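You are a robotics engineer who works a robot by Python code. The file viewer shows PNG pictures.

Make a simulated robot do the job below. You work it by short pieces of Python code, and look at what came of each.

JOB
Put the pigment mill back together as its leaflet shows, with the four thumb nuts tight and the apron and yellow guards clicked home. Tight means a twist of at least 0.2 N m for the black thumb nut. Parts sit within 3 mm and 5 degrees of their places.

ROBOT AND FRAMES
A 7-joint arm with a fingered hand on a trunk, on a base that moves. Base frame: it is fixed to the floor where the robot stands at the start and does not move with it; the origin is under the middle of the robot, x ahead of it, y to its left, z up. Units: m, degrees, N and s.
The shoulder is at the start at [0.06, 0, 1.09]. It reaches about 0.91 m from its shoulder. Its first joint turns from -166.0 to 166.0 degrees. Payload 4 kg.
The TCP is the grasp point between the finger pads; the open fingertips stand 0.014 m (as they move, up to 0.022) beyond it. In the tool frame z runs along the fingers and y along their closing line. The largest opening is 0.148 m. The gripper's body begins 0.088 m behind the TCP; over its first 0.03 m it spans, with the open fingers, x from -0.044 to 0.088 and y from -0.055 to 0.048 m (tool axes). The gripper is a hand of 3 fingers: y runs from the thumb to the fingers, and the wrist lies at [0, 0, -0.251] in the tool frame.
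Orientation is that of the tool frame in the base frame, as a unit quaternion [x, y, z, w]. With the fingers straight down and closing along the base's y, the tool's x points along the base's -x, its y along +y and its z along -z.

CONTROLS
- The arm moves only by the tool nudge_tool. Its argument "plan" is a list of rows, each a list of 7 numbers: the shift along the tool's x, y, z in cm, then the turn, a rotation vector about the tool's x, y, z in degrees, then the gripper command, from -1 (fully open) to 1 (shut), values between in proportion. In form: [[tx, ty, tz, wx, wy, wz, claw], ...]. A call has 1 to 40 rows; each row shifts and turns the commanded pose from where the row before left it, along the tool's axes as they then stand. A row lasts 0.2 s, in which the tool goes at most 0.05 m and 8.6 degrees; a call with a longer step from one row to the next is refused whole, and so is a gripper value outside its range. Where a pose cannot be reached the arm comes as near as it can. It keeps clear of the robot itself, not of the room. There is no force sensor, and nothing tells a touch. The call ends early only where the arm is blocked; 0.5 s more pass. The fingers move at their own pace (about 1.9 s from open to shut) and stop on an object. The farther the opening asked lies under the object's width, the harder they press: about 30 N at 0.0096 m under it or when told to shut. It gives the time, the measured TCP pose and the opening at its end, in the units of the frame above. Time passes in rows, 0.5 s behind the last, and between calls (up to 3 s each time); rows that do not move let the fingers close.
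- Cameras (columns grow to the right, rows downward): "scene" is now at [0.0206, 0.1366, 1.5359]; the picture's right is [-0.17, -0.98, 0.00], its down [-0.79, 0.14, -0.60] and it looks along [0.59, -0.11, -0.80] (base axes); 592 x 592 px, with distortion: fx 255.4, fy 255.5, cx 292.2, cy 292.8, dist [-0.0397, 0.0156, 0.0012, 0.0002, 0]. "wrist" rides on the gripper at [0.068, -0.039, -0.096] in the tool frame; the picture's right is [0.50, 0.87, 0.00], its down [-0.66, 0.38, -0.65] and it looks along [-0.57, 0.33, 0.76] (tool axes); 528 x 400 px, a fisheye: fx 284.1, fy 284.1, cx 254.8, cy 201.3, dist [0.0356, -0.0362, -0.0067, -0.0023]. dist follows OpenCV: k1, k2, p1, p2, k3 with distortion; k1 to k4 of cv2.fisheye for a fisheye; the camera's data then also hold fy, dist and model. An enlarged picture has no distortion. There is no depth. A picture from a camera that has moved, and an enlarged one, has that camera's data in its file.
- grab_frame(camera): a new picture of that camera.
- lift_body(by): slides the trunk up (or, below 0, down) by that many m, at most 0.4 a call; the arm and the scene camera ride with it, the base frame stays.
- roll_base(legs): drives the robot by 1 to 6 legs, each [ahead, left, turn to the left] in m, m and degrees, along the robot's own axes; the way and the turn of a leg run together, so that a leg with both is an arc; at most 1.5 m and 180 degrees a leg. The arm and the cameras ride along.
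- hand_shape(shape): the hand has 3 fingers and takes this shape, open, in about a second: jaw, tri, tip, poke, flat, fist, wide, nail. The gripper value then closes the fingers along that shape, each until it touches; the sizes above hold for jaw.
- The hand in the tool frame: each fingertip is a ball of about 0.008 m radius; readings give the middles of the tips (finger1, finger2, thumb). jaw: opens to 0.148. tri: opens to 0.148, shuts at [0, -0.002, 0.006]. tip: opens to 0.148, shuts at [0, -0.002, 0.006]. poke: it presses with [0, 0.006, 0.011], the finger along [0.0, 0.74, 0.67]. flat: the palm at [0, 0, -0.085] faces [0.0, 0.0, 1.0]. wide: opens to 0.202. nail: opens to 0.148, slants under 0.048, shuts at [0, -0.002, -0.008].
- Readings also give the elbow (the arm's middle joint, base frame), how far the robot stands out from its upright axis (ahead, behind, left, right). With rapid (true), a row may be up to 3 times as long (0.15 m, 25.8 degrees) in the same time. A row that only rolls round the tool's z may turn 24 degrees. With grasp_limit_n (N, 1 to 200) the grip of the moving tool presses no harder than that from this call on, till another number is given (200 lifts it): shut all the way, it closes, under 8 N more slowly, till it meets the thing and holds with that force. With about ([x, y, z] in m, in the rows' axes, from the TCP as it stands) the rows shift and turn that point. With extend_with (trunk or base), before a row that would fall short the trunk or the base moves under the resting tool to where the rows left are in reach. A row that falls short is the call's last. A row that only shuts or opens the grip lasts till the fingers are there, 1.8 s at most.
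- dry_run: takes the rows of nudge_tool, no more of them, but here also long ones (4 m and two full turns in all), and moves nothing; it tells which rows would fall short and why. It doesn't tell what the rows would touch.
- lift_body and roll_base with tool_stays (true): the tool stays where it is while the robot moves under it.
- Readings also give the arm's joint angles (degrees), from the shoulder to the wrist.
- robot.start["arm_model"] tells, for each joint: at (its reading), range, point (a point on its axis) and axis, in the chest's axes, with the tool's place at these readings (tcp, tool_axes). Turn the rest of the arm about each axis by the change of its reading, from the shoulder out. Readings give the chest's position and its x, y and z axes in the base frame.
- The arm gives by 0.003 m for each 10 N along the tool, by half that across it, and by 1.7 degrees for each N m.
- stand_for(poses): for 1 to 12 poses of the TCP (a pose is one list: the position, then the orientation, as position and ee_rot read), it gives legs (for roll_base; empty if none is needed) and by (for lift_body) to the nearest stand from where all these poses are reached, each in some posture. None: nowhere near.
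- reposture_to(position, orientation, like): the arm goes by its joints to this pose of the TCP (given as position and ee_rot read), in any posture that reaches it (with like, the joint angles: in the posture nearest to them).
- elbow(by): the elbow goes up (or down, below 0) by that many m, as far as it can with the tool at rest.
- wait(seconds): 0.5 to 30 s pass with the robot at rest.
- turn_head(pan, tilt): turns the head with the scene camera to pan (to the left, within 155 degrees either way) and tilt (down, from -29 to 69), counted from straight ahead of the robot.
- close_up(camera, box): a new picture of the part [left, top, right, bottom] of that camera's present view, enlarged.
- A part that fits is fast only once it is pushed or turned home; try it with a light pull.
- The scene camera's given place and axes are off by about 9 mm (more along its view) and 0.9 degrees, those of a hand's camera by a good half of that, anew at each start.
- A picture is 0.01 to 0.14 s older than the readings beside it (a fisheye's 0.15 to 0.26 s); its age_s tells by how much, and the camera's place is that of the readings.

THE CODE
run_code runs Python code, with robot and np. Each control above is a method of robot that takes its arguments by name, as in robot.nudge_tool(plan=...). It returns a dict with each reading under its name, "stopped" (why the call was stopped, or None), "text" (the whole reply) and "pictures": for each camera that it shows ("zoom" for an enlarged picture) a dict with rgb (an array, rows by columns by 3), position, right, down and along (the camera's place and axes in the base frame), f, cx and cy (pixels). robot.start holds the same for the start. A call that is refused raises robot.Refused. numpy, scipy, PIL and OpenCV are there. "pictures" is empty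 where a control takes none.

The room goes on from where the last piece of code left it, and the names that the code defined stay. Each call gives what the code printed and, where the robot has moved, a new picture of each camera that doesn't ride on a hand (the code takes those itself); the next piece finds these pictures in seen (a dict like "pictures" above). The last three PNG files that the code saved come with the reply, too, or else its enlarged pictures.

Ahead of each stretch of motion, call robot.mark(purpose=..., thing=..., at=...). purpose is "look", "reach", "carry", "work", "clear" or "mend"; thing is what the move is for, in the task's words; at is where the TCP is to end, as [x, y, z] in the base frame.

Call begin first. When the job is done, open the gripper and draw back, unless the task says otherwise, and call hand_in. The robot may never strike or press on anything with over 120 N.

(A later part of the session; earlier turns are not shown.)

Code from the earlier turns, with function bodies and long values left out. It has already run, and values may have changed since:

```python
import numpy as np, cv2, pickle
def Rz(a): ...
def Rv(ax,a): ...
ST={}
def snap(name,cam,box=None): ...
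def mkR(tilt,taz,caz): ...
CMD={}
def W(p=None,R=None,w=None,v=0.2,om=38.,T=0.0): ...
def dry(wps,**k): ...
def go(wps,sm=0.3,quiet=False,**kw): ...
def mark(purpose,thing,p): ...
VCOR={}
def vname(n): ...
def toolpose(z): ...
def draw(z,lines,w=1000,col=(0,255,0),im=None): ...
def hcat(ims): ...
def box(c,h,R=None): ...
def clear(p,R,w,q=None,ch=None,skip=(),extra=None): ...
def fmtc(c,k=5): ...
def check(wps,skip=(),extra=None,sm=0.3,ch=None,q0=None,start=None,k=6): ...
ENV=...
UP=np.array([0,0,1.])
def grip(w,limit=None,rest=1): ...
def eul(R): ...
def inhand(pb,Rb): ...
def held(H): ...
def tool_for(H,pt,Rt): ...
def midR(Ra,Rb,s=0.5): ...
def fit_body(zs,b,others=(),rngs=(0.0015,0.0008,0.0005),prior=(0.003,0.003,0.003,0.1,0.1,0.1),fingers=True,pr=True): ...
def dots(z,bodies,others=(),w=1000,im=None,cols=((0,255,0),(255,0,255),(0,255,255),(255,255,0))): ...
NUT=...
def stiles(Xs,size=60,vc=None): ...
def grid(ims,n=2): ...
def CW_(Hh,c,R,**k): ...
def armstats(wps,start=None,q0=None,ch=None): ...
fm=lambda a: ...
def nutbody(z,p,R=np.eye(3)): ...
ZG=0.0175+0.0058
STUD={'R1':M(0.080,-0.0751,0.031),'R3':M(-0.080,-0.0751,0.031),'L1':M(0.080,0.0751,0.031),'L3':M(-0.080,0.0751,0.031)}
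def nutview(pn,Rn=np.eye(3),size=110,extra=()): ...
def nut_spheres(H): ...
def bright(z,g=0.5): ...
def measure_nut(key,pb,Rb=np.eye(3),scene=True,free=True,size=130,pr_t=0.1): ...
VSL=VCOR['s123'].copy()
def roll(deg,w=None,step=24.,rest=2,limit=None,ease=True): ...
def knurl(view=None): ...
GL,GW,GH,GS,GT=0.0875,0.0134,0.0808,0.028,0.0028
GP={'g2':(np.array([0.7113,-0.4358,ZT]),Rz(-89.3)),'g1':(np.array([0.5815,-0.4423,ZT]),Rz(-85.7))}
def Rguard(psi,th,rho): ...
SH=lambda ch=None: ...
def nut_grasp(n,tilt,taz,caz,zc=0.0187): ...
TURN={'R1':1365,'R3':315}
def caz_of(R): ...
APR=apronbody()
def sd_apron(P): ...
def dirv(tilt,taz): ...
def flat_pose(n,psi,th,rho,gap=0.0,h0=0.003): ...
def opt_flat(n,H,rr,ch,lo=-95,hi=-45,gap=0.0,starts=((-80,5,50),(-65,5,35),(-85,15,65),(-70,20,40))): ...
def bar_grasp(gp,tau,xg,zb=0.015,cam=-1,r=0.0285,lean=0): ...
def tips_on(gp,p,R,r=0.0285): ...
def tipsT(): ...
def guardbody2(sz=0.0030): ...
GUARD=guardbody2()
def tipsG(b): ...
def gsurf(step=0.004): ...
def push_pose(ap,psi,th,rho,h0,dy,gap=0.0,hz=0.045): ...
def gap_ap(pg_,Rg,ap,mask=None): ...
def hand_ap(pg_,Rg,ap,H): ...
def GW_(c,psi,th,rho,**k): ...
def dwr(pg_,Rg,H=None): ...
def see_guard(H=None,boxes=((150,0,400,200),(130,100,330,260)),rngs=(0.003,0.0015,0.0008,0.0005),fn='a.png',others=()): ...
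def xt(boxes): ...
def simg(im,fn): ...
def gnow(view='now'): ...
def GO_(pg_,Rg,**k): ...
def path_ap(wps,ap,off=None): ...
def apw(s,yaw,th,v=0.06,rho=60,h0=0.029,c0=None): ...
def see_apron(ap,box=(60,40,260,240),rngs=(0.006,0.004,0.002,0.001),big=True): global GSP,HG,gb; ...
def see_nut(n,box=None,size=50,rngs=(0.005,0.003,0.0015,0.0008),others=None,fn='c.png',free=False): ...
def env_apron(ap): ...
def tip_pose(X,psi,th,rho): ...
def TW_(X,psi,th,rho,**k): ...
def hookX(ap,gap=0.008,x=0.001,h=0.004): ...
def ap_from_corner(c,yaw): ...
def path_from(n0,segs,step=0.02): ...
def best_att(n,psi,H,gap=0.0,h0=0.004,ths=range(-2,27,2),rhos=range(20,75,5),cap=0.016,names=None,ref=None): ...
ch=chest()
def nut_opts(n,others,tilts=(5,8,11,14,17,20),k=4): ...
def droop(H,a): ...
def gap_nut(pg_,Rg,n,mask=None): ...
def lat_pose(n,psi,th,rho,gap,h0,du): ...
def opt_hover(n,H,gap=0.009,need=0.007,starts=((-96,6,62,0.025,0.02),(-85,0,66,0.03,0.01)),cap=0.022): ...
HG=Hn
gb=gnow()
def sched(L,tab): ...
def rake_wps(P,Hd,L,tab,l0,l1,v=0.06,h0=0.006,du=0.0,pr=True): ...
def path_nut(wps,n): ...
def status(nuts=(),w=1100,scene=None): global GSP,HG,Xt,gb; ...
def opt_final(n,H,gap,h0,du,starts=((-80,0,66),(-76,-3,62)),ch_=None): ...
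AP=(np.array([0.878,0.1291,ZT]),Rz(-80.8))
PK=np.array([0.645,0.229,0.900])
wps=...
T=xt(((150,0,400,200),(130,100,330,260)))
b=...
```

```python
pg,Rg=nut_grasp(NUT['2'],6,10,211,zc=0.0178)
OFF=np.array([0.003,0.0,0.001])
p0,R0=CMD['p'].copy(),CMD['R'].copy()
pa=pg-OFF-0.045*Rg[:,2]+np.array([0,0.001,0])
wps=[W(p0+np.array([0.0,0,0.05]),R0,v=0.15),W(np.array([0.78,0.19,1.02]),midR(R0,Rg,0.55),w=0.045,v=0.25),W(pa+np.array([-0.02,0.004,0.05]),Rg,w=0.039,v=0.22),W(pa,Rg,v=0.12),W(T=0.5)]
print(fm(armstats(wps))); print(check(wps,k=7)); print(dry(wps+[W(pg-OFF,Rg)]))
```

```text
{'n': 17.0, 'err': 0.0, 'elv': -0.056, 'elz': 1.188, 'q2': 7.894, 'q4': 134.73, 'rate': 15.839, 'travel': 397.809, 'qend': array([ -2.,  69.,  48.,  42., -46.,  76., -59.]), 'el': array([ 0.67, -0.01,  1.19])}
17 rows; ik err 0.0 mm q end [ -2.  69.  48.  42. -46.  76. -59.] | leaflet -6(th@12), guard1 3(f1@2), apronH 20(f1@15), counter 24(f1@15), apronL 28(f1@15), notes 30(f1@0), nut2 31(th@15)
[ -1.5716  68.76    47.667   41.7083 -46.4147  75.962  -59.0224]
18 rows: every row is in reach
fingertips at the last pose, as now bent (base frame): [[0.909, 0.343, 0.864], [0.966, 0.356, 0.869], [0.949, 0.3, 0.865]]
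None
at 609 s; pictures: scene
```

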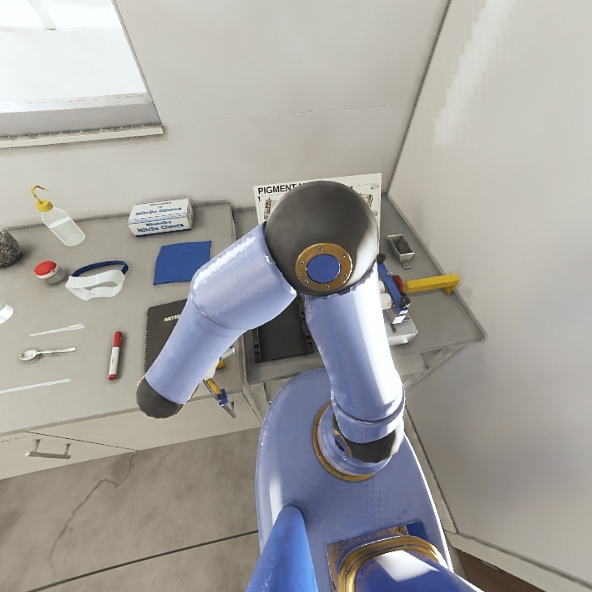

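```python
pa=pg-OFF-0.04*Rg[:,2]+np.array([0.002,0.003,0])
wps=[W(p0+np.array([0.0,0.004,0.012]),R0,v=0.1),W(p0+np.array([0.005,0.004,0.055]),R0,v=0.18),W(np.array([0.78,0.20,1.02]),midR(R0,Rg,0.55),w=0.045,v=0.25),W(np.array([0.955,0.168,0.975]),Rg,w=0.039,v=0.22),W(pa,Rg,v=0.12),W(T=0.5)]
print(fm(armstats(wps))); print(check(wps,k=7)); print(dry(wps))
print(check(wps+[W(pg-OFF,Rg,v=0.06)],k=7,skip=('table','nut2')))
```

```text
{'n': 18.0, 'err': 0.0, 'elv': -0.048, 'elz': 1.181, 'q2': 9.032, 'q4': 134.73, 'rate': 16.375, 'travel': 395.567, 'qend': array([ -2.,  70.,  48.,  40., -47.,  76., -59.]), 'el': array([ 0.67, -0.01,  1.18])}
18 rows; ik err 0.0 mm q end [ -2.  70.  48.  40. -47.  76. -59.] | guard1 3(th@1), leaflet 8(th@13), counter 20(f1@15), apronH 21(f1@16), nut2 25(th@16), apronL 27(f1@16), notes 30(f1@0)
[ -2.1602  70.0211  48.2931  39.9956 -47.3532  76.3603 -59.2863]
18 rows: every row is in reach
fingertips at the last pose, as now bent (base frame): [[0.907, 0.345, 0.904], [0.963, 0.357, 0.909], [0.946, 0.301, 0.905]]
None
21 rows; ik err 0.0 mm q end [ -2.  73.  47.  41. -48.  72. -59.] | guard1 3(th@1), apronL 6(f1@21), leaflet 8(th@13), counter 9(f1@21), nut1 10(f2@21), apronH 14(f1@21), leaffoot 23(th@21)
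[ -1.7327  72.9731  47.3818  41.3268 -48.3076  72.4508 -58.7457]
at 609 s; pictures: scene
```

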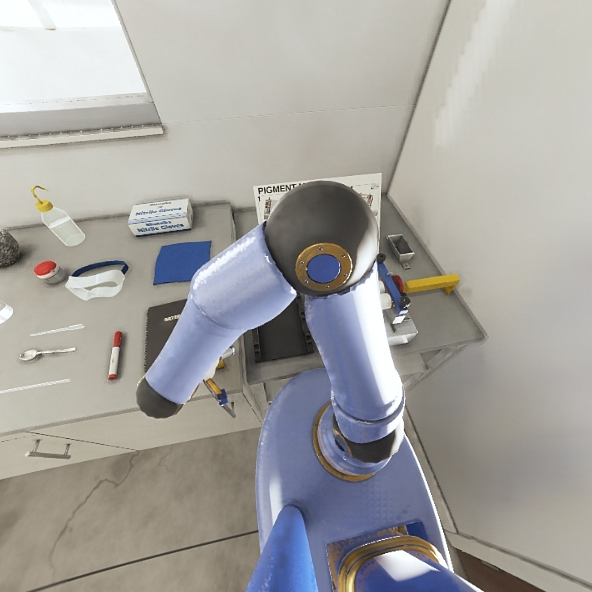

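```python
wps=[W(p0+np.array([0.003,0.0,0.055]),R0,v=0.15),W(np.array([0.78,0.20,1.02]),midR(R0,Rg,0.55),w=0.045,v=0.25),W(np.array([0.96,0.174,0.972]),Rg,w=0.039,v=0.22),W(pa,Rg,v=0.12),W(T=0.5)]
print(check(wps,k=5))
mark('reach','thumb nut',pg)
go(wps)
z=nutview(NUT['2'],size=150)
nb=fit_body([bright(z)],nutbody(z,NUT['2']),rngs=(0.004,0.002,0.001,0.0005),prior=(0.005,0.005,0.002,0.003,0.003,0.003)); print(nb.p,'tool',toolpose(z)[0]-CMD['p'])
z1=snap('wx','wrist')
simg(hcat([dots(bright(z),[nb],w=700),dots(z1,[nutbody(z1,NUT['1']),APR.at(*AP)],w=900)]),'a.png')
```

```text
18 rows; ik err 0.0 mm q end [ -2.  70.  48.  40. -47.  76. -59.] | guard1 3(f1@2), leaflet 12(th@14), counter 19(f1@14), apronH 21(f1@16), nut2 25(th@16)
[ -2.2337  69.9467  47.9829  39.9921 -47.0516  76.2845 -59.3615]
err mm [ 2.3944 -0.16   -1.0826] deg [-0.0765 -0.0468 -0.3182]
t 612.5 stopped None p [0.9866 0.1399 0.9111] z [ 0.1038  0.0163 -0.9945] y [-0.0128  0.9998  0.015 ] w 0.0399 jaw
  q [-2.5, 70.2, 47.6, 39.5, -47.0, 76.1, -59.3] elbow [ 0.6675 -0.011   1.1821] tips [[0.0236, 0.0127, 0.0051], [-0.0241, 0.014, 0.0056], [0.0004, -0.0282, 0.0059]]
exact-cmd mm [ 1.61 -0.11 -0.86] deg [-0.05 -0.13 -0.24]
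fit: n [134] moved mm [-1.34 -0.62 -0.39] deg [-0.05  0.11 -0.  ] sd [0.16 0.09 0.28] [0.15 0.15 0.17] cost 0.5
[0.9886 0.1373 0.8498] tool [0. 0. 0.]
at 613 s; pictures: scene, a.png
```

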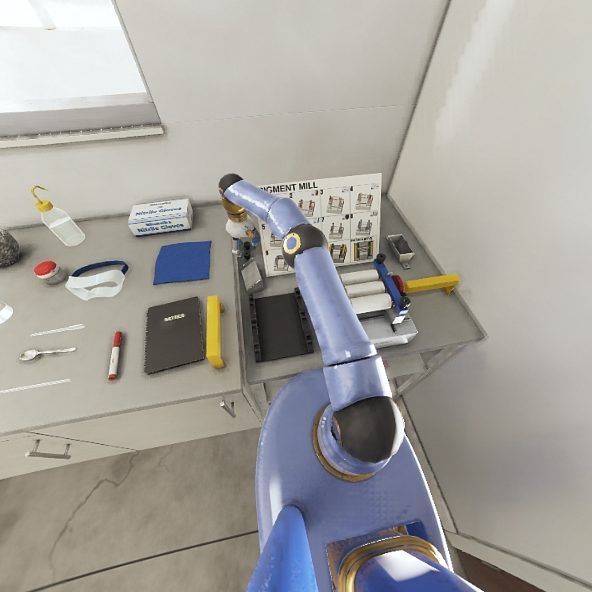

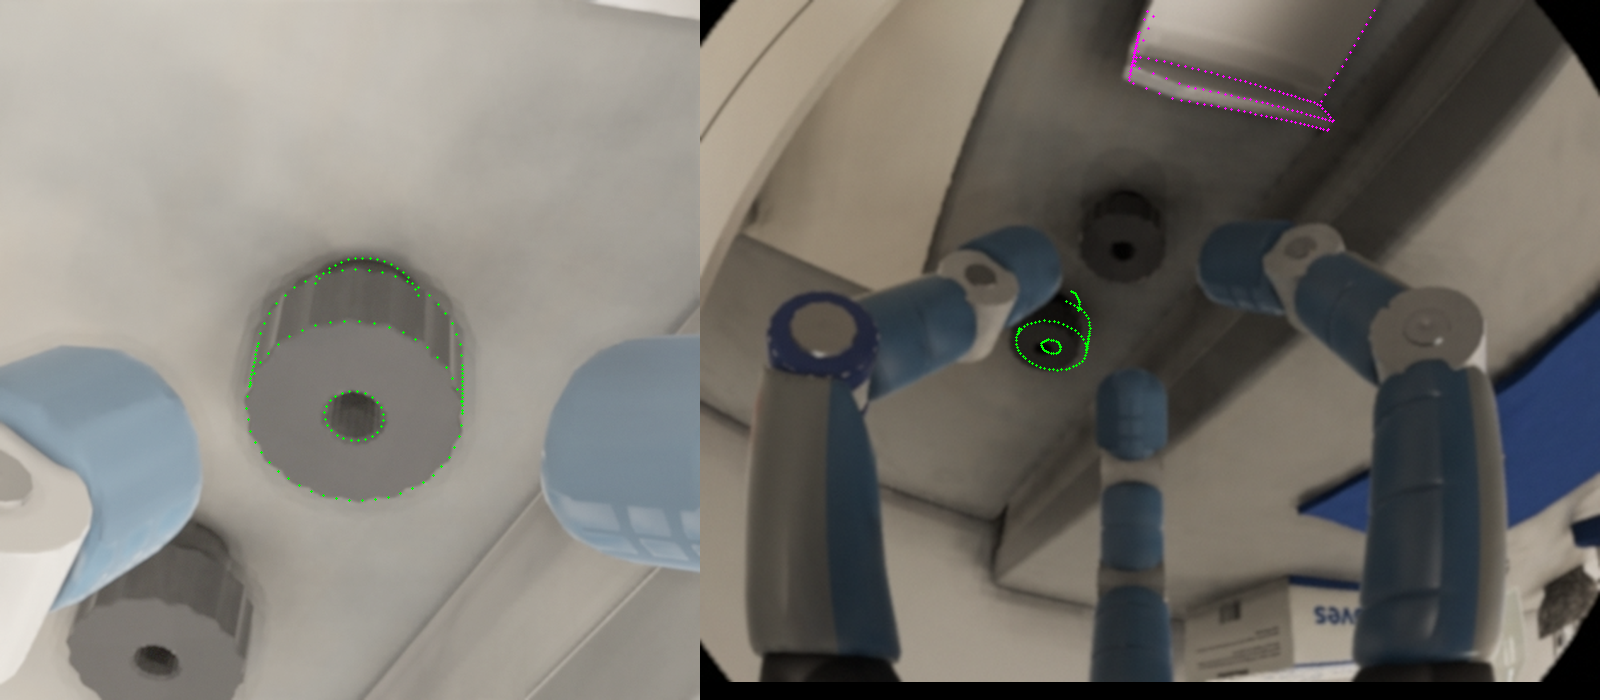

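```python
nc=np.array([0.9883,0.1374,0.8505])
pg,Rg=nut_grasp(nc,6,10,211,zc=0.0176)
go([W(pg-0.012*Rg[:,2],Rg,v=0.09),W(pg,Rg,v=0.05),W(T=0.3)])
z=nutview(nc,size=130)
nb=fit_body([bright(z)],nutbody(z,nc),rngs=(0.003,0.0015,0.0008,0.0005),prior=(0.003,0.003,0.002,0.003,0.003,0.003)); print(nb.p, (nb.p+UP*0.0176-CMD['p'])@CMD['R'])
simg(dots(bright(z),[nb],w=700),'a.png')
```

```text
err mm [ 2.4011  0.8764 -0.8017] deg [-0.0765 -0.0468 -0.3182]
t 613.8 stopped None p [0.9901 0.1382 0.8727] z [ 0.1038  0.0163 -0.9945] y [-0.0128  0.9998  0.015 ] w 0.0399 jaw
  q [-2.5, 73.4, 46.2, 39.7, -47.4, 72.5, -59.3] elbow [ 0.6735 -0.0114  1.1636] tips [[0.0236, 0.0127, 0.0051], [-0.0241, 0.014, 0.0056], [0.0004, -0.0282, 0.0059]]
exact-cmd mm [ 3.3   0.06 -0.72] deg [-0.05 -0.25 -0.3 ]
fit: n [137] moved mm [ 0.42 -0.64 -0.64] deg [-0.02 -0.03 -0.  ] sd [0.15 0.09 0.2 ] [0.14 0.14 0.17] cost 0.37
[0.9887 0.1368 0.8499] [-0.0004 -0.0007  0.0061]
at 614 s; pictures: scene, a.png
```

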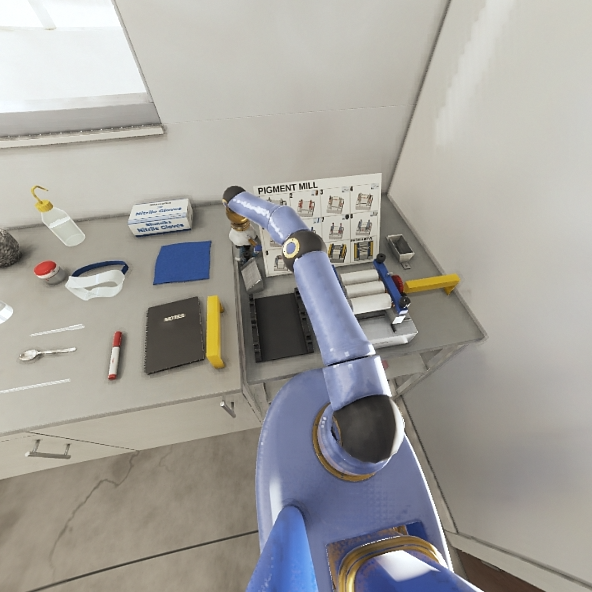

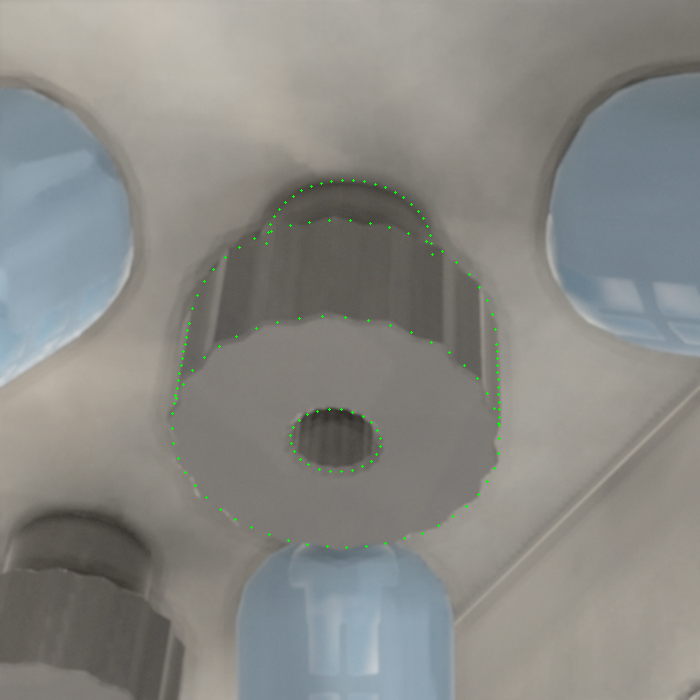

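```python
grip(0.014,12,rest=2)
def see_held_nut(pb,Rb,fn='a.png',pr=0.1):
    z=nutview(pb,size=130)
    nb=fit_body([bright(z)],nutbody(z,pb,Rb),rngs=(0.003,0.0015,0.0008,0.0005),prior=(0.003,0.003,0.003,pr,pr,0.003))
    nb=fit_body([bright(z)],nutbody(z,nb.p,nb.R),rngs=(0.0008,0.0005),prior=(0.003,0.003,0.003,pr,pr,0.003))
    H=inhand(nb.p,nb.R); T=(CMD['p']+tipsT()@CMD['R'].T-nb.p)@nb.R
    print('nut',nb.p.round(4),eul(nb.R),'in tool',(H[0]*1000).round(1),'axis',H[1][:,2].round(3),'ball heights',(T[:,2]*1000).round(1))
    if fn: simg(dots(bright(z),[nb],w=700),fn)
    return H,nb
HN,nb=see_held_nut(nb.p,np.eye(3))
```

```text
t 615.1 width 0.0218 r [0.018  0.0191 0.0164] z [0.0046 0.0049 0.005 ] None
exact-cmd mm [ 3.36  0.28 -0.49] deg [-0.04 -0.26 -0.29]
fit: n [81] moved mm [-1.8  -0.18  2.54] deg [-2.07  1.46 -0.  ] sd [0.26 0.17 0.32] [0.37 0.35 0.17] cost 0.5
fit: n [83] moved mm [-0.04 -0.03  0.11] deg [ 0.05 -0.11  0.  ] sd [0.27 0.17 0.32] [0.37 0.34 0.17] cost 0.52
nut [0.9869 0.1366 0.8525] [-2.03  1.34 -0.03] in tool [ 3.  -1.1 20.8] axis [-0.127  0.051 -0.991] ball heights [14.9 18.8 15.2]
at 615 s; pictures: scene, a.png
```

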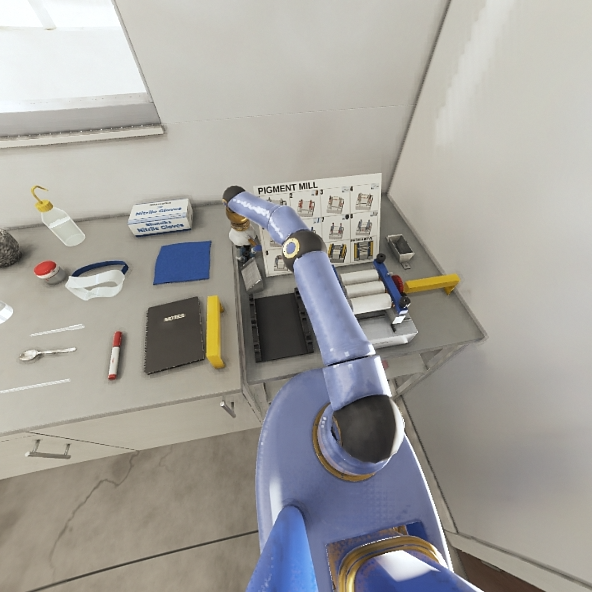

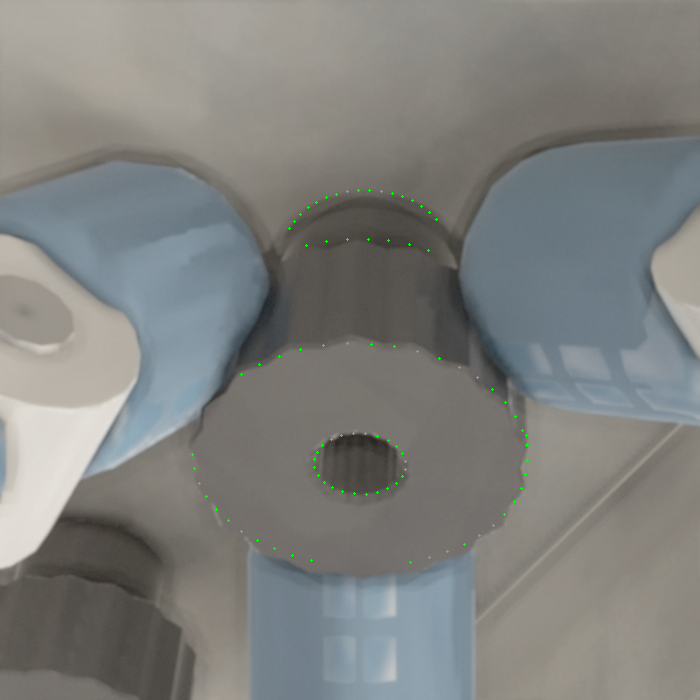

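```python
HN=inhand(np.array([0.9875,0.1368,0.852]),Rv([1,0,0],-1)@Rv([0,1,0],0.5))
ENV.pop('nut2'); NSP=nut_spheres(HN)
p0,R0=CMD['p'].copy(),CMD['R'].copy()
for yaw in (0,15,30):
    Rn=Rz(yaw); ph=STUD['L1']+UP*0.024
    wps=[W(p0+np.array([-0.002,0.002,0.035]),R0,v=0.1),W(np.array([0.962,0.174,0.972]),R0,v=0.2),W(np.array([0.86,0.125,1.03]),Rz(yaw*0.3)@R0,v=0.25),CW_(HN,ph+np.array([0.012,0.04,0.03]),Rn,v=0.25),CW_(HN,ph,Rn,v=0.12),W(T=0.5)]
    print(fm(armstats(wps))); print(check(wps,k=7,extra=NSP,skip=('table',)))
```

```text
{'n': 17.0, 'err': 0.0, 'elv': -0.176, 'elz': 1.164, 'q2': 23.581, 'q4': 108.664, 'rate': 15.377, 'travel': 311.868, 'qend': array([ 67.,  25.,  70., 109., -25.,  58., -78.]), 'el': array([ 0.44, -0.18,  1.39])}
17 rows; ik err 0.0 mm q end [ 67.  25.  70. 109. -25.  58. -78.] | studL1 12(held@15), nut1 13(f2@0), apronL 13(f1@0), leaflet 13(palm@1), counter 14(f1@0), apronH 14(f1@0), capL 23(held@15)
[ 66.7889  24.5505  70.021  108.6643 -24.93    58.1016 -78.185 ]
{'n': 17.0, 'err': 0.0, 'elv': -0.197, 'elz': 1.164, 'q2': 27.444, 'q4': 107.728, 'rate': 15.407, 'travel': 314.296, 'qend': array([ 69.,  29.,  74., 108., -28.,  61., -91.]), 'el': array([ 0.44, -0.2 ,  1.38])}
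17 rows; ik err 0.0 mm q end [ 69.  29.  74. 108. -28.  61. -91.] | studL1 12(held@15), nut1 13(f2@0), apronL 13(f1@0), leaflet 13(palm@1), counter 14(f1@0), apronH 14(f1@0), capL 23(held@15)
[ 69.0847  28.6845  74.2802 107.7279 -27.9278  60.546  -90.8761]
{'n': 17.0, 'err': 0.0, 'elv': -0.217, 'elz': 1.164, 'q2': 31.48, 'q4': 106.457, 'rate': 15.419, 'travel': 315.941, 'qend': array([  70.,   33.,   78.,  106.,  -31.,   64., -103.]), 'el': array([ 0.44, -0.22,  1.37])}
17 rows; ik err 0.0 mm q end [  70.   33.   78.  106.  -31.   64. -103.] | studL1 12(held@15), nut1 13(f2@0), apronL 13(f1@0), leaflet 13(palm@1), counter 14(f1@0), apronH 14(f1@0), capL 23(held@15)
[  70.115    33.0526   77.6871  106.4573  -31.0594   63.7031 -103.39  ]
at 615 s; pictures: none, as the robot has not moved
```

```python
yaw=92; Rn=Rz(yaw)
wps=[W(p0+np.array([-0.002,0.002,0.035]),R0,v=0.1),W(np.array([0.962,0.174,0.972]),R0,v=0.2),W(np.array([0.86,0.125,1.03]),Rz(yaw*0.25)@R0,v=0.25,om=70),CW_(HN,ph+np.array([0.012,0.04,0.03]),Rz(yaw*0.9),v=0.25,om=70),CW_(HN,ph,Rn,v=0.12),W(T=0.5)]
print(fm(armstats(wps))); print(check(wps,k=7,extra=NSP,skip=('table',))); print(dry(wps))
mark('carry','thumb nut',tool_for(HN,STUD['L1']+UP*0.004,Rn)[0])
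go(wps,rapid=True)
pb,Rb=held(HN)
p_,R_,Z=measure_nut('L1',pb,Rb)
print(ST["joints allow a turn about the tool's z of"])
```

```text
{'n': 17.0, 'err': 0.0, 'elv': -0.27, 'elz': 1.164, 'q2': 41.041, 'q4': 99.775, 'rate': 17.121, 'travel': 354.711, 'qend': array([  67.,   49.,   87.,  100.,  -43.,   80., -156.]), 'el': array([ 0.48, -0.27,  1.31])}
17 rows; ik err 0.0 mm q end [  67.   49.   87.  100.  -43.   80. -156.] | studL1 12(held@15), nut1 13(f2@0), apronL 13(f1@0), leaflet 13(palm@1), counter 14(f1@0), apronH 14(f1@0), capL 23(held@15)
[  66.8796   48.7909   86.6043   99.7753  -42.7386   80.0658 -155.6175]
17 rows: every row is in reach
fingertips at the last pose, as now bent (base frame): [[0.769, 0.026, 1.025], [0.761, 0.056, 1.028], [0.79, 0.047, 1.026]]
None
err mm [ 0.0533  0.3206 -2.6148] deg [ 0.0832 -0.0371 -0.3821]
t 618.7 stopped None p [ 0.7668 -0.1129  1.0307] z [-0.038  0.112 -0.993] y [-0.9984 -0.0468  0.0329] w 0.0222 jaw
  q [66.8, 52.6, 89.4, 99.9, -46.2, 82.2, -152.5] elbow [ 0.4841 -0.2833  1.2934] tips [[0.0162, 0.0076, 0.005], [-0.0161, 0.0077, 0.0049], [0.0001, -0.0164, 0.005]]
exact-cmd mm [ 0.01  0.04 -2.87] deg [ 0.13  0.09 -0.4 ]
view w222 n 101 shift mm [ 0.34  0.93 -1.21] deg [ 0.  0. -0.] cost 0.15
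view s222 n 153 shift mm [ 0.5  -0.55  0.13] deg [-0.    0.   -0.01] cost 0.46
fit: n [118, 124] moved mm [-0.68  2.79 -1.47] deg [ 1.58  1.79 -0.  ] sd [0.08 0.08 0.04] [0.2  0.21 0.17] cost 0.54
nut-stud [-0.68  2.79 22.53] [ 1.73 -1.64 91.97] tool-stud [ 0.22  0.97 44.3 ] cmd-stud [-0.12  0.03 45.51] tips [[0.0162, 0.0076, 0.005], [-0.0161, 0.0077, 0.0049], [0.0001, -0.0164, 0.005]] j7 -152.5
[360.0, -30.0]
at 619 s; pictures: scene, a.png
```

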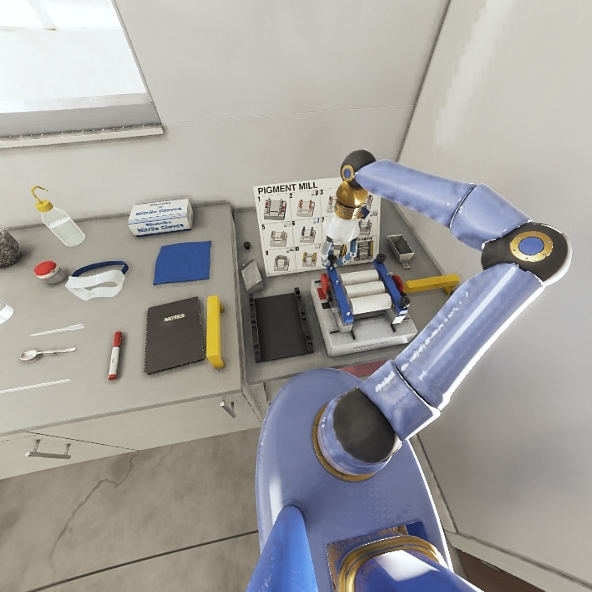

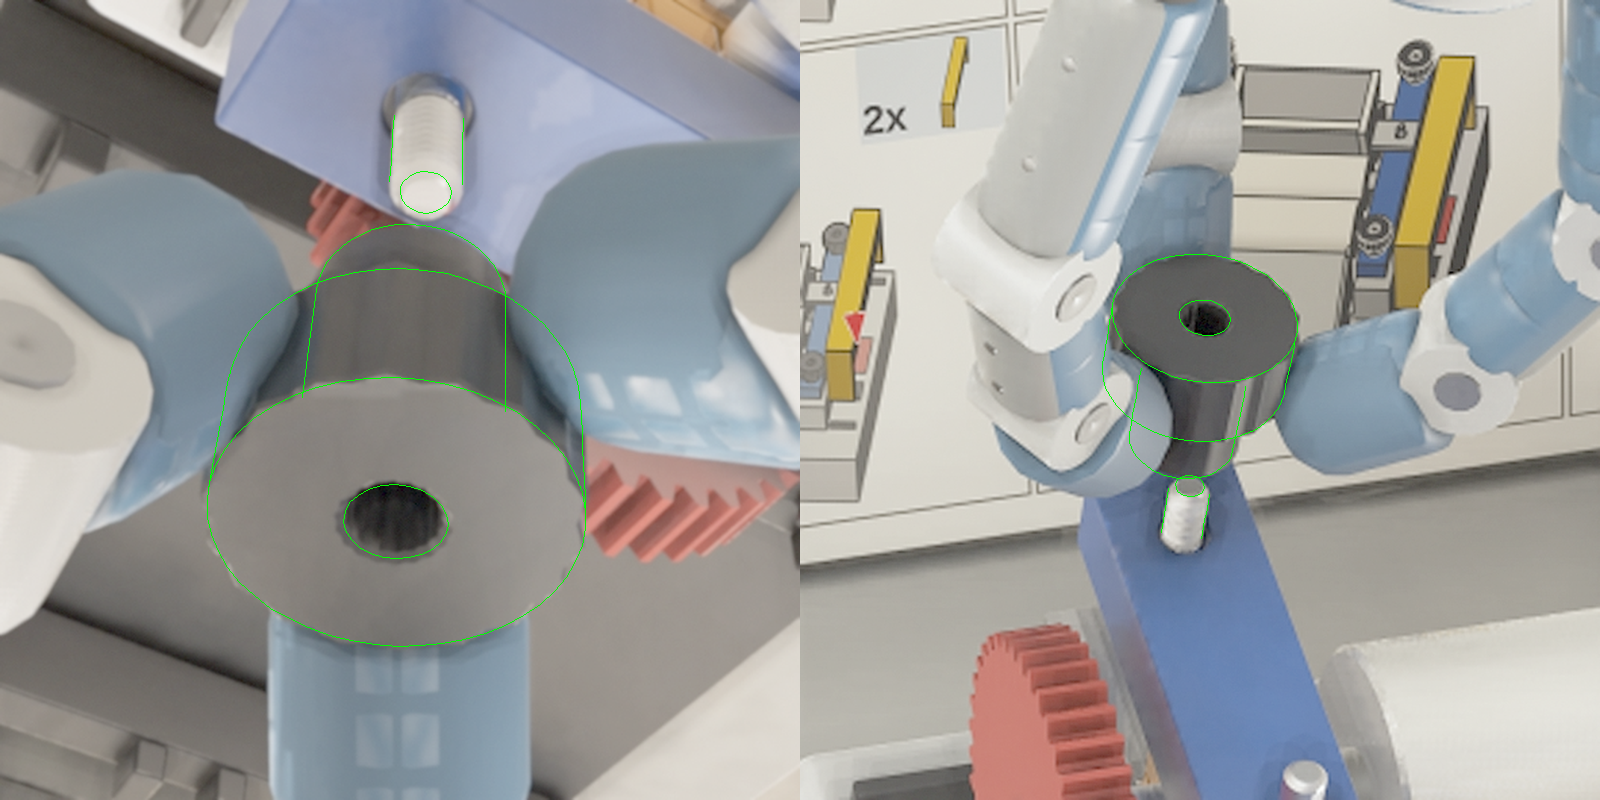

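```python
def al(pb,Rb,pt,Rt):
    D=Rt@Rb.T; return np.array(pt)+D@(CMD['p']-pb),D@CMD['R']
def upright_(R): return Rz(eul(R)[2])
pt=STUD['L1']+UP*0.0138; p,R=al(p_,R_,pt,upright_(R_))
go([W(p,R,v=0.04),W(T=0.4)])
p_,R_,Z=measure_nut('L1',pt,upright_(R_))
```

```text
err mm [ 1.0049  0.4484 -3.0607] deg [ 0.4689 -0.2082 -0.1969]
t 619.9 stopped None p [ 0.7677 -0.115   1.0216] z [-0.0044  0.091  -0.9958] y [-0.9988 -0.049  -0.    ] w 0.0222 jaw
  q [68.1, 52.1, 89.4, 102.8, -48.3, 79.2, -151.6] elbow [ 0.4764 -0.2827  1.2993] tips [[0.0162, 0.0076, 0.005], [-0.0161, 0.0077, 0.0049], [0.0001, -0.0164, 0.005]]
exact-cmd mm [ 0.84  0.57 -1.84] deg [ 0.44 -0.25 -0.21]
view w223 n 63 shift mm [-0.1   1.01 -0.29] deg [ 0. -0. -0.] cost 0.32
view s223 n 103 shift mm [-0.21 -0.37 -0.22] deg [0.   0.01 0.  ] cost 0.49
fit: n [106, 104] moved mm [-0.6   1.02 -0.06] deg [ 0.73 -0.56 -0.  ] sd [0.09 0.08 0.05] [0.21 0.23 0.17] cost 0.52
nut-stud [-0.6   1.02 13.74] [-0.58 -0.71 91.97] tool-stud [-0.26 -1.11 36.56] cmd-stud [-0.16 -2.12 36.85] tips [[0.0162, 0.0076, 0.005], [-0.0161, 0.0077, 0.0049], [0.0001, -0.0164, 0.005]] j7 -151.6
at 620 s; pictures: scene, a.png
```

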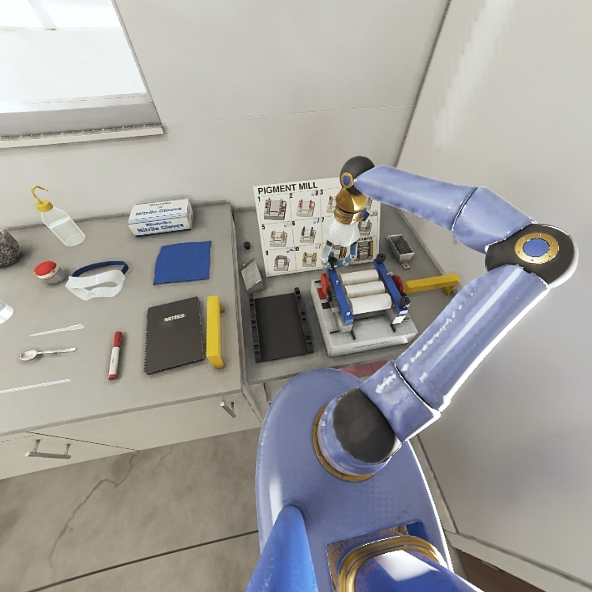

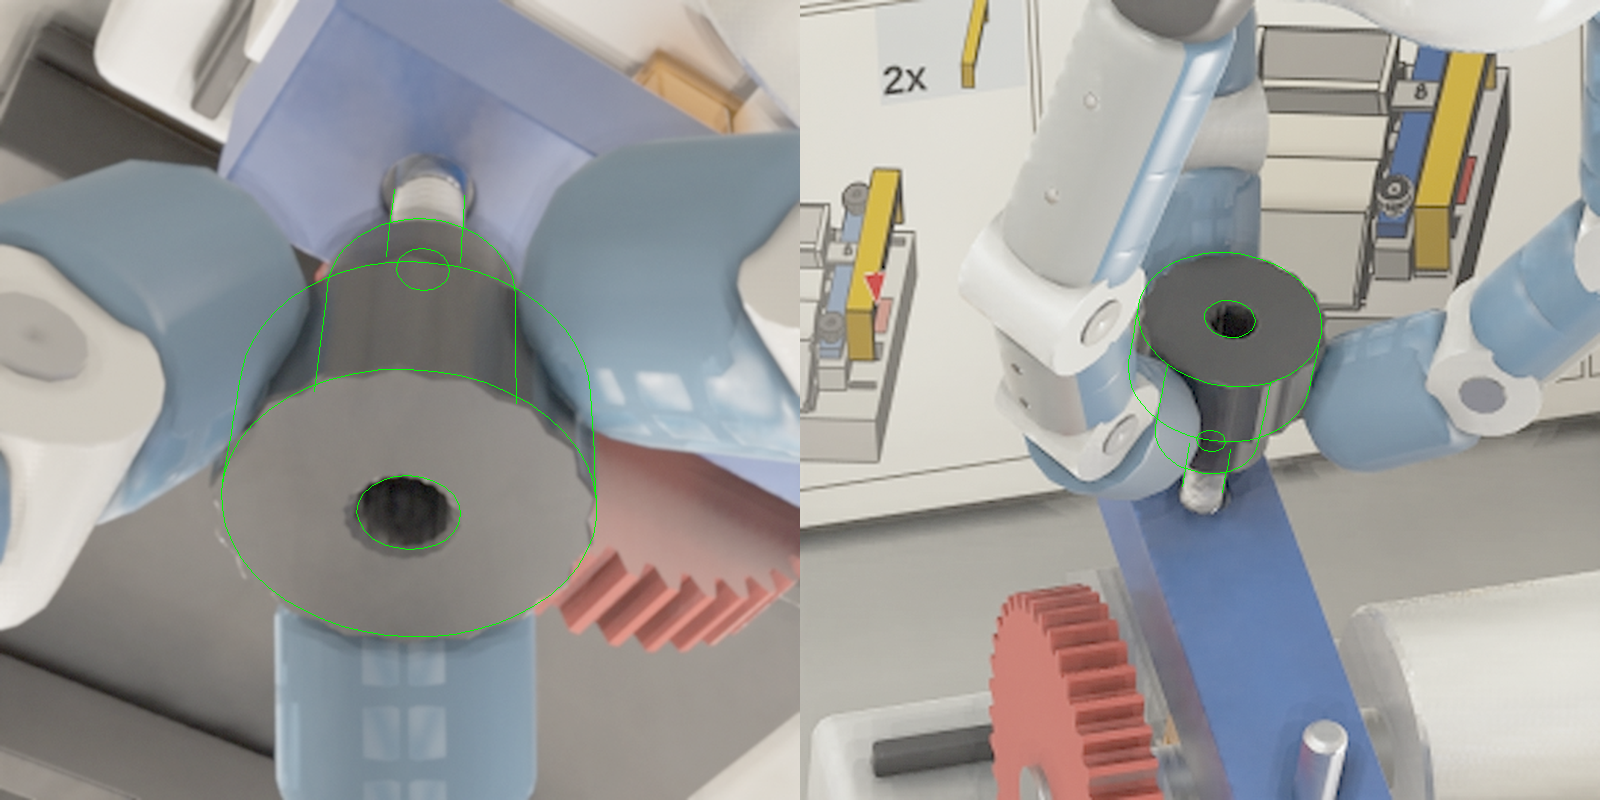

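```python
pc=CMD['p']+np.array([-0.0002,-0.0008,0])
go([W(pc-UP*0.001,CMD['R'],T=0.2),W(pc-UP*0.0096,CMD['R'],v=0.02),W(T=0.3)],sm=0.0)
p_,R_,Z=measure_nut('L1',STUD['L1']+UP*0.0045,upright_(R_))
```

```text
err mm [ 0.7947  1.74   -3.0607] deg [ 0.3941 -0.1214 -0.193 ]
t 620.9 stopped None p [ 0.7673 -0.1145  1.012 ] z [-0.0059  0.0897 -0.996 ] y [-0.9988 -0.0491  0.0015] w 0.0218 jaw
  q [67.9, 52.6, 88.5, 103.6, -49.0, 78.2, -151.3] elbow [ 0.4791 -0.2859  1.2935] tips [[0.0162, 0.0076, 0.005], [-0.0166, 0.0088, 0.0067], [0.0001, -0.0164, 0.005]]
exact-cmd mm [ 0.43  1.69 -2.51] deg [ 0.5  -0.05 -0.18]
view w224 n 34 shift mm [-0.49  1.17  0.44] deg [-0. -0.  0.] cost 0.36
view s224 n 76 shift mm [ 0.55 -0.2   0.69] deg [ 0.   -0.    0.01] cost 0.47
fit: n [104, 114] moved mm [-0.1   0.52  0.5 ] deg [-0.24 -1.19 -0.  ] sd [0.08 0.1  0.05] [0.24 0.21 0.17] cost 0.53
nut-stud [-0.1   0.52  5.  ] [-1.18  0.28 91.97] tool-stud [-0.85 -1.75 27.7 ] cmd-stud [-0.36 -2.92 27.25] tips [[0.0162, 0.0076, 0.005], [-0.0166, 0.0088, 0.0067], [0.0001, -0.0164, 0.005]] j7 -151.3
at 621 s; pictures: scene, a.png
```

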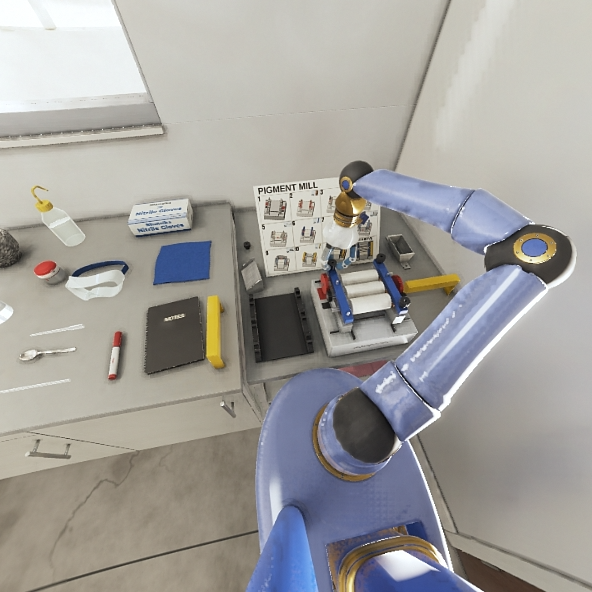

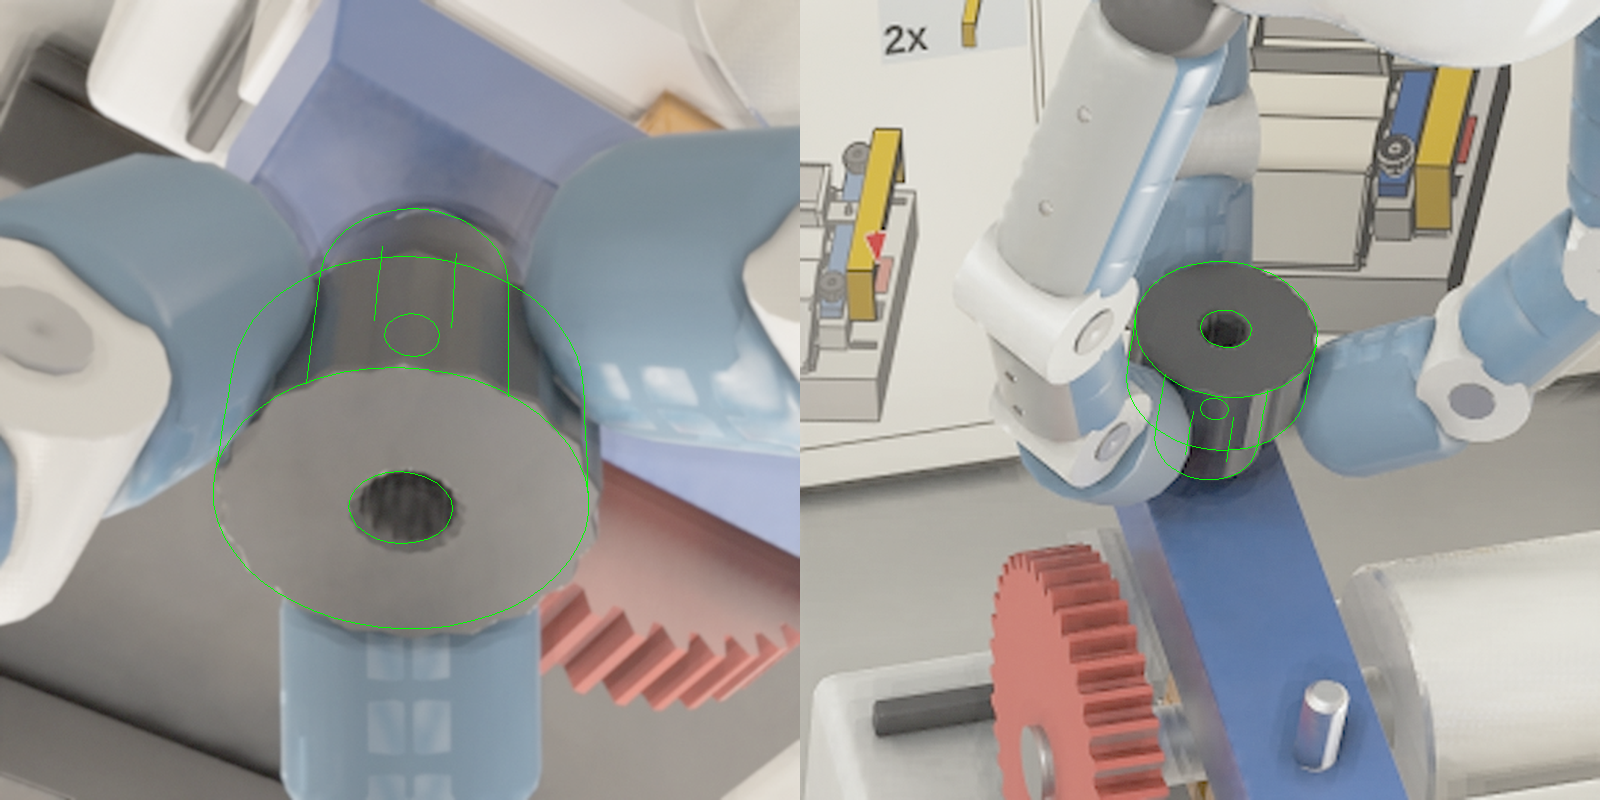

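```python
mark('work','thumb nut (screw down, rear left)',STUD['L1']+UP*0.0233)
cz=caz_of(CMD['R'])
grip(0.037,rest=0)
go([W(STUD['L1']+np.array([-0.0003,-0.0009,0.0275]),mkR(0,0,cz+8),w=0.032,T=0.4)],sm=0.0,quiet=True)
grip(0.014,12,rest=1)
p_,R_,Z=measure_nut('L1',STUD['L1']+UP*0.0038,np.eye(3),pr_t=0.03)
print(ST["joints allow a turn about the tool's z of"])
```

```text
t 622.1 width 0.0375 r [0.0249 0.0261 0.0262] z [0.0054 0.0049 0.0064] None
err mm [ 0.4433  0.8004 -3.0066] deg [0.2434 0.0801 0.0095]
t 624.3 width 0.022 r [0.0177 0.0186 0.0173] z [0.0053 0.0046 0.0051] None
exact-cmd mm [ 0.71  1.42 -1.79] deg [ 0.31  0.1  -0.14]
view w225 n 31 shift mm [0.5  0.76 0.24] deg [ 0. -0. -0.] cost 0.39
view s225 n 72 shift mm [ 0.52 -0.24  0.7 ] deg [ 0.   -0.    0.01] cost 0.57
fit: n [121, 109] moved mm [-0.53  0.19  1.6 ] deg [-0.98 -0.78 -0.  ] sd [0.09 0.08 0.05] [0.21 0.22 0.17] cost 0.55
nut-stud [-0.53  0.19  5.4 ] [-0.98 -0.78  0.01] tool-stud [ 0.2  -0.14 27.74] cmd-stud [-0.3 -0.9 27.5] tips [[0.0155, 0.0086, 0.0053], [-0.0161, 0.0093, 0.0046], [-0.0001, -0.0173, 0.0051]] j7 -156.0
[360.0, -20.0]
at 624 s; pictures: scene, a.png
```

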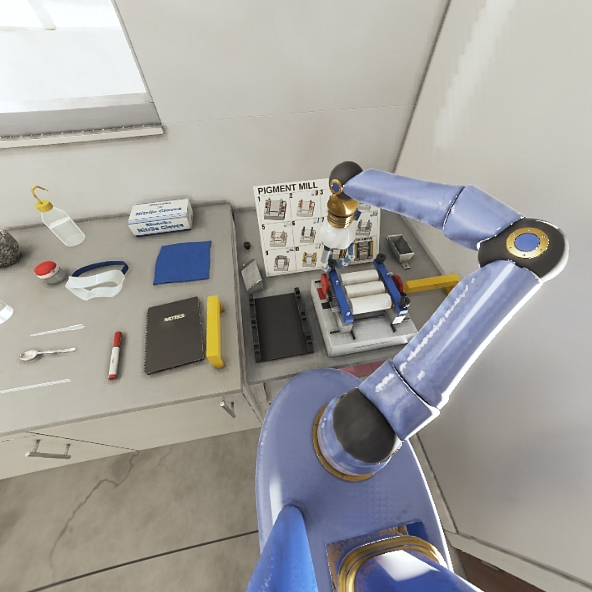

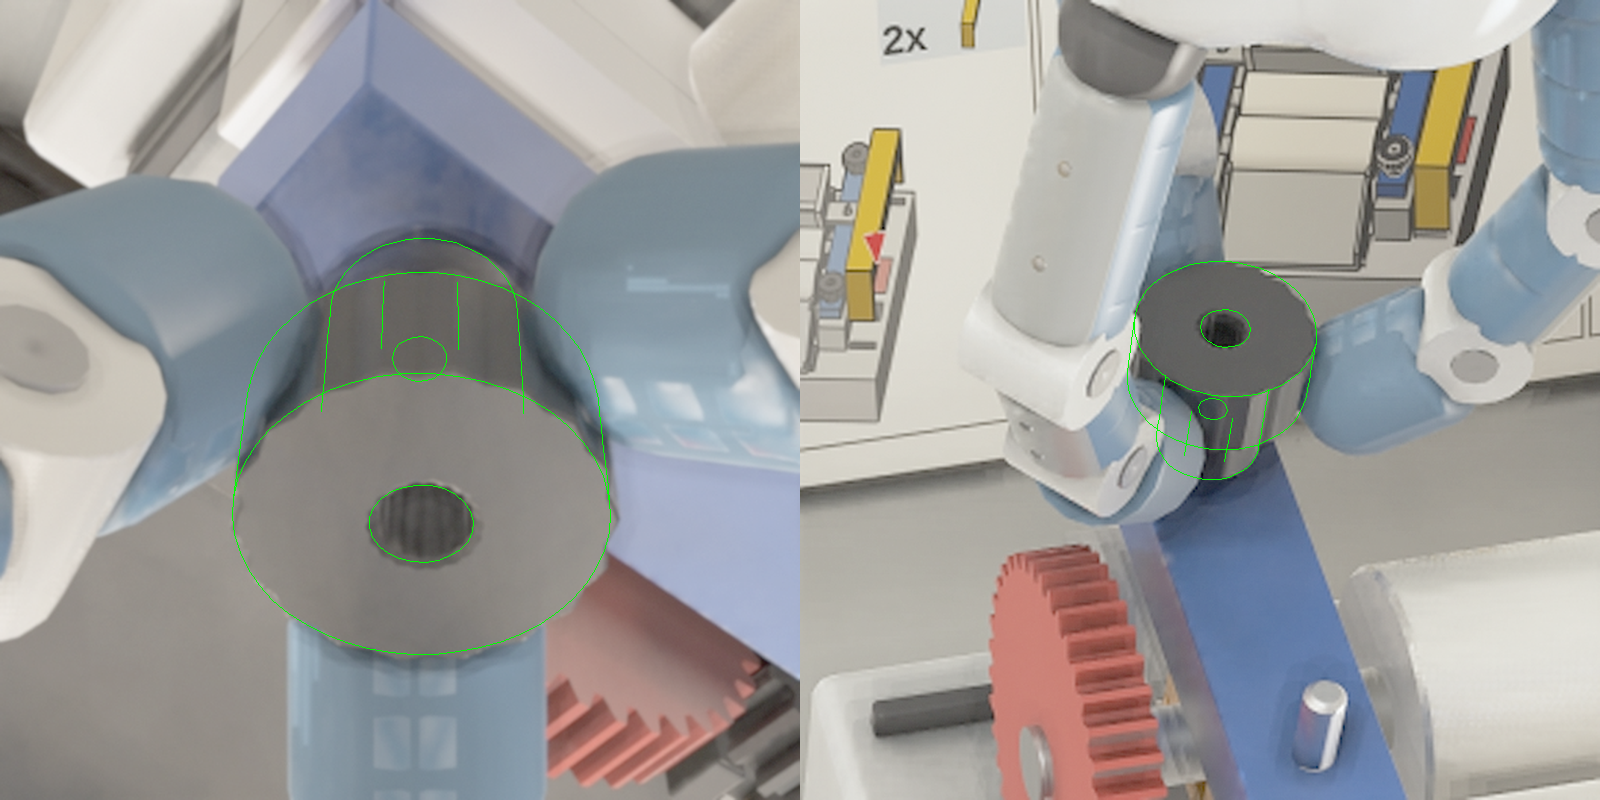

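```python
ZS0=Z[1]; TURN['L1']=0
def scene_h(key,z0,ref):
    """height of a nut on its stud from the head camera alone, the view placed as in ref"""
    s=stiles([STUD[key]+0.010*UP],40,VSL)[0]; VCOR[vname(s['name'])]=VCOR[vname(ref['name'])]
    b=fit_body([bright(s)],nutbody(s,STUD[key]+UP*z0+NOFF.get(key,0)),rngs=(0.0015,0.0008,0.0004),prior=(0.00003,0.0005,0.003,0.002,0.002,0.002),fingers=False)
    print('nut-stud',((b.p-STUD[key])*1000).round(2)); return b,s
NOFF={}
b,s=scene_h('L1',0.005,ZS0)
k1=knurl()
roll(335); TURN['L1']+=335
b,s=scene_h('L1',0.0042,ZS0); print(ST['joint angles'],ST['fingertips'])
simg(draw(bright(s),b.lines(),w=700),'a.png')
```

```text
fit: n [109] moved mm [-0.   -0.18 -1.51] deg [ 0.03 -0.02  0.  ] sd [0.03 0.06 0.09] [0.11 0.11 0.11] cost 0.53
nut-stud [-0.   -0.18  3.49]
err mm [ 1.033   1.1907 -3.5066] deg [ 0.2272 -0.282  -0.2457]
fit: n [78] moved mm [ 0.    0.13 -0.36] deg [-0.01 -0.    0.  ] sd [0.03 0.06 0.13] [0.11 0.11 0.11] cost 0.52
nut-stud [0.   0.13 3.84]
[25.6, 17.6, 20.1, 105.0, -6.6, 58.3, 141.3] [[0.0155, 0.0088, 0.0045], [-0.0161, 0.0093, 0.0046], [-0.0001, -0.0173, 0.0051]]
at 628 s; pictures: scene, a.png
```

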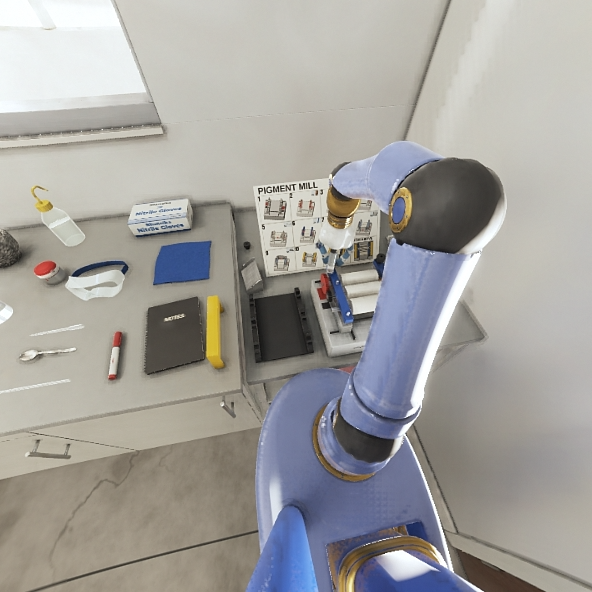

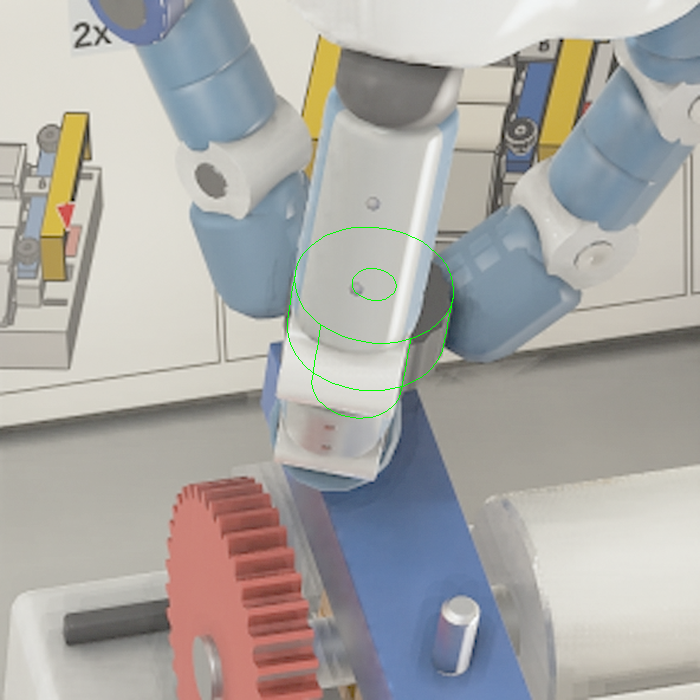

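```python
def regrip(back=335,dz=-0.0009,limit=12,wg=0.014,shift=(0,0)):
    grip(0.037,rest=0); roll(-back,rest=0)
    go([W(CMD['p']+np.array([shift[0],shift[1],dz]),None,w=0.032,T=0.2)],sm=0.0,quiet=True)
    grip(wg,limit,rest=1)
regrip()
b,s=scene_h('L1',0.003,ZS0); print(ST['joint angles'],ST['fingertips'])
simg(hcat([draw(bright(ZS0),b.lines(),w=700),draw(bright(s),b.lines(),w=700)]),'a.png')
```

```text
t 629.5 width 0.0371 r [0.0266 0.0263 0.0255] z [0.0066 0.006  0.0056] None
err mm [ 1.5013  0.4831 -2.5066] deg [ 0.0802 -0.2435 -0.3085]
err mm [ 0.6576  0.3486 -3.1066] deg [ 0.1603 -0.4868 -0.1495]
t 635.8 width 0.0227 r [0.0176 0.0172 0.0174] z [0.0062 0.0049 0.0055] None
fit: n [115] moved mm [ 0.    0.42 -0.91] deg [-0.02 -0.04  0.  ] sd [0.03 0.06 0.09] [0.11 0.11 0.11] cost 0.51
nut-stud [0.   0.42 2.09]
[65.9, 51.3, 88.4, 105.2, -52.6, 79.1, -155.7] [[0.0148, 0.0096, 0.0062], [-0.0154, 0.0076, 0.0049], [-0.0004, -0.0174, 0.0055]]
at 636 s; pictures: scene, a.png
```

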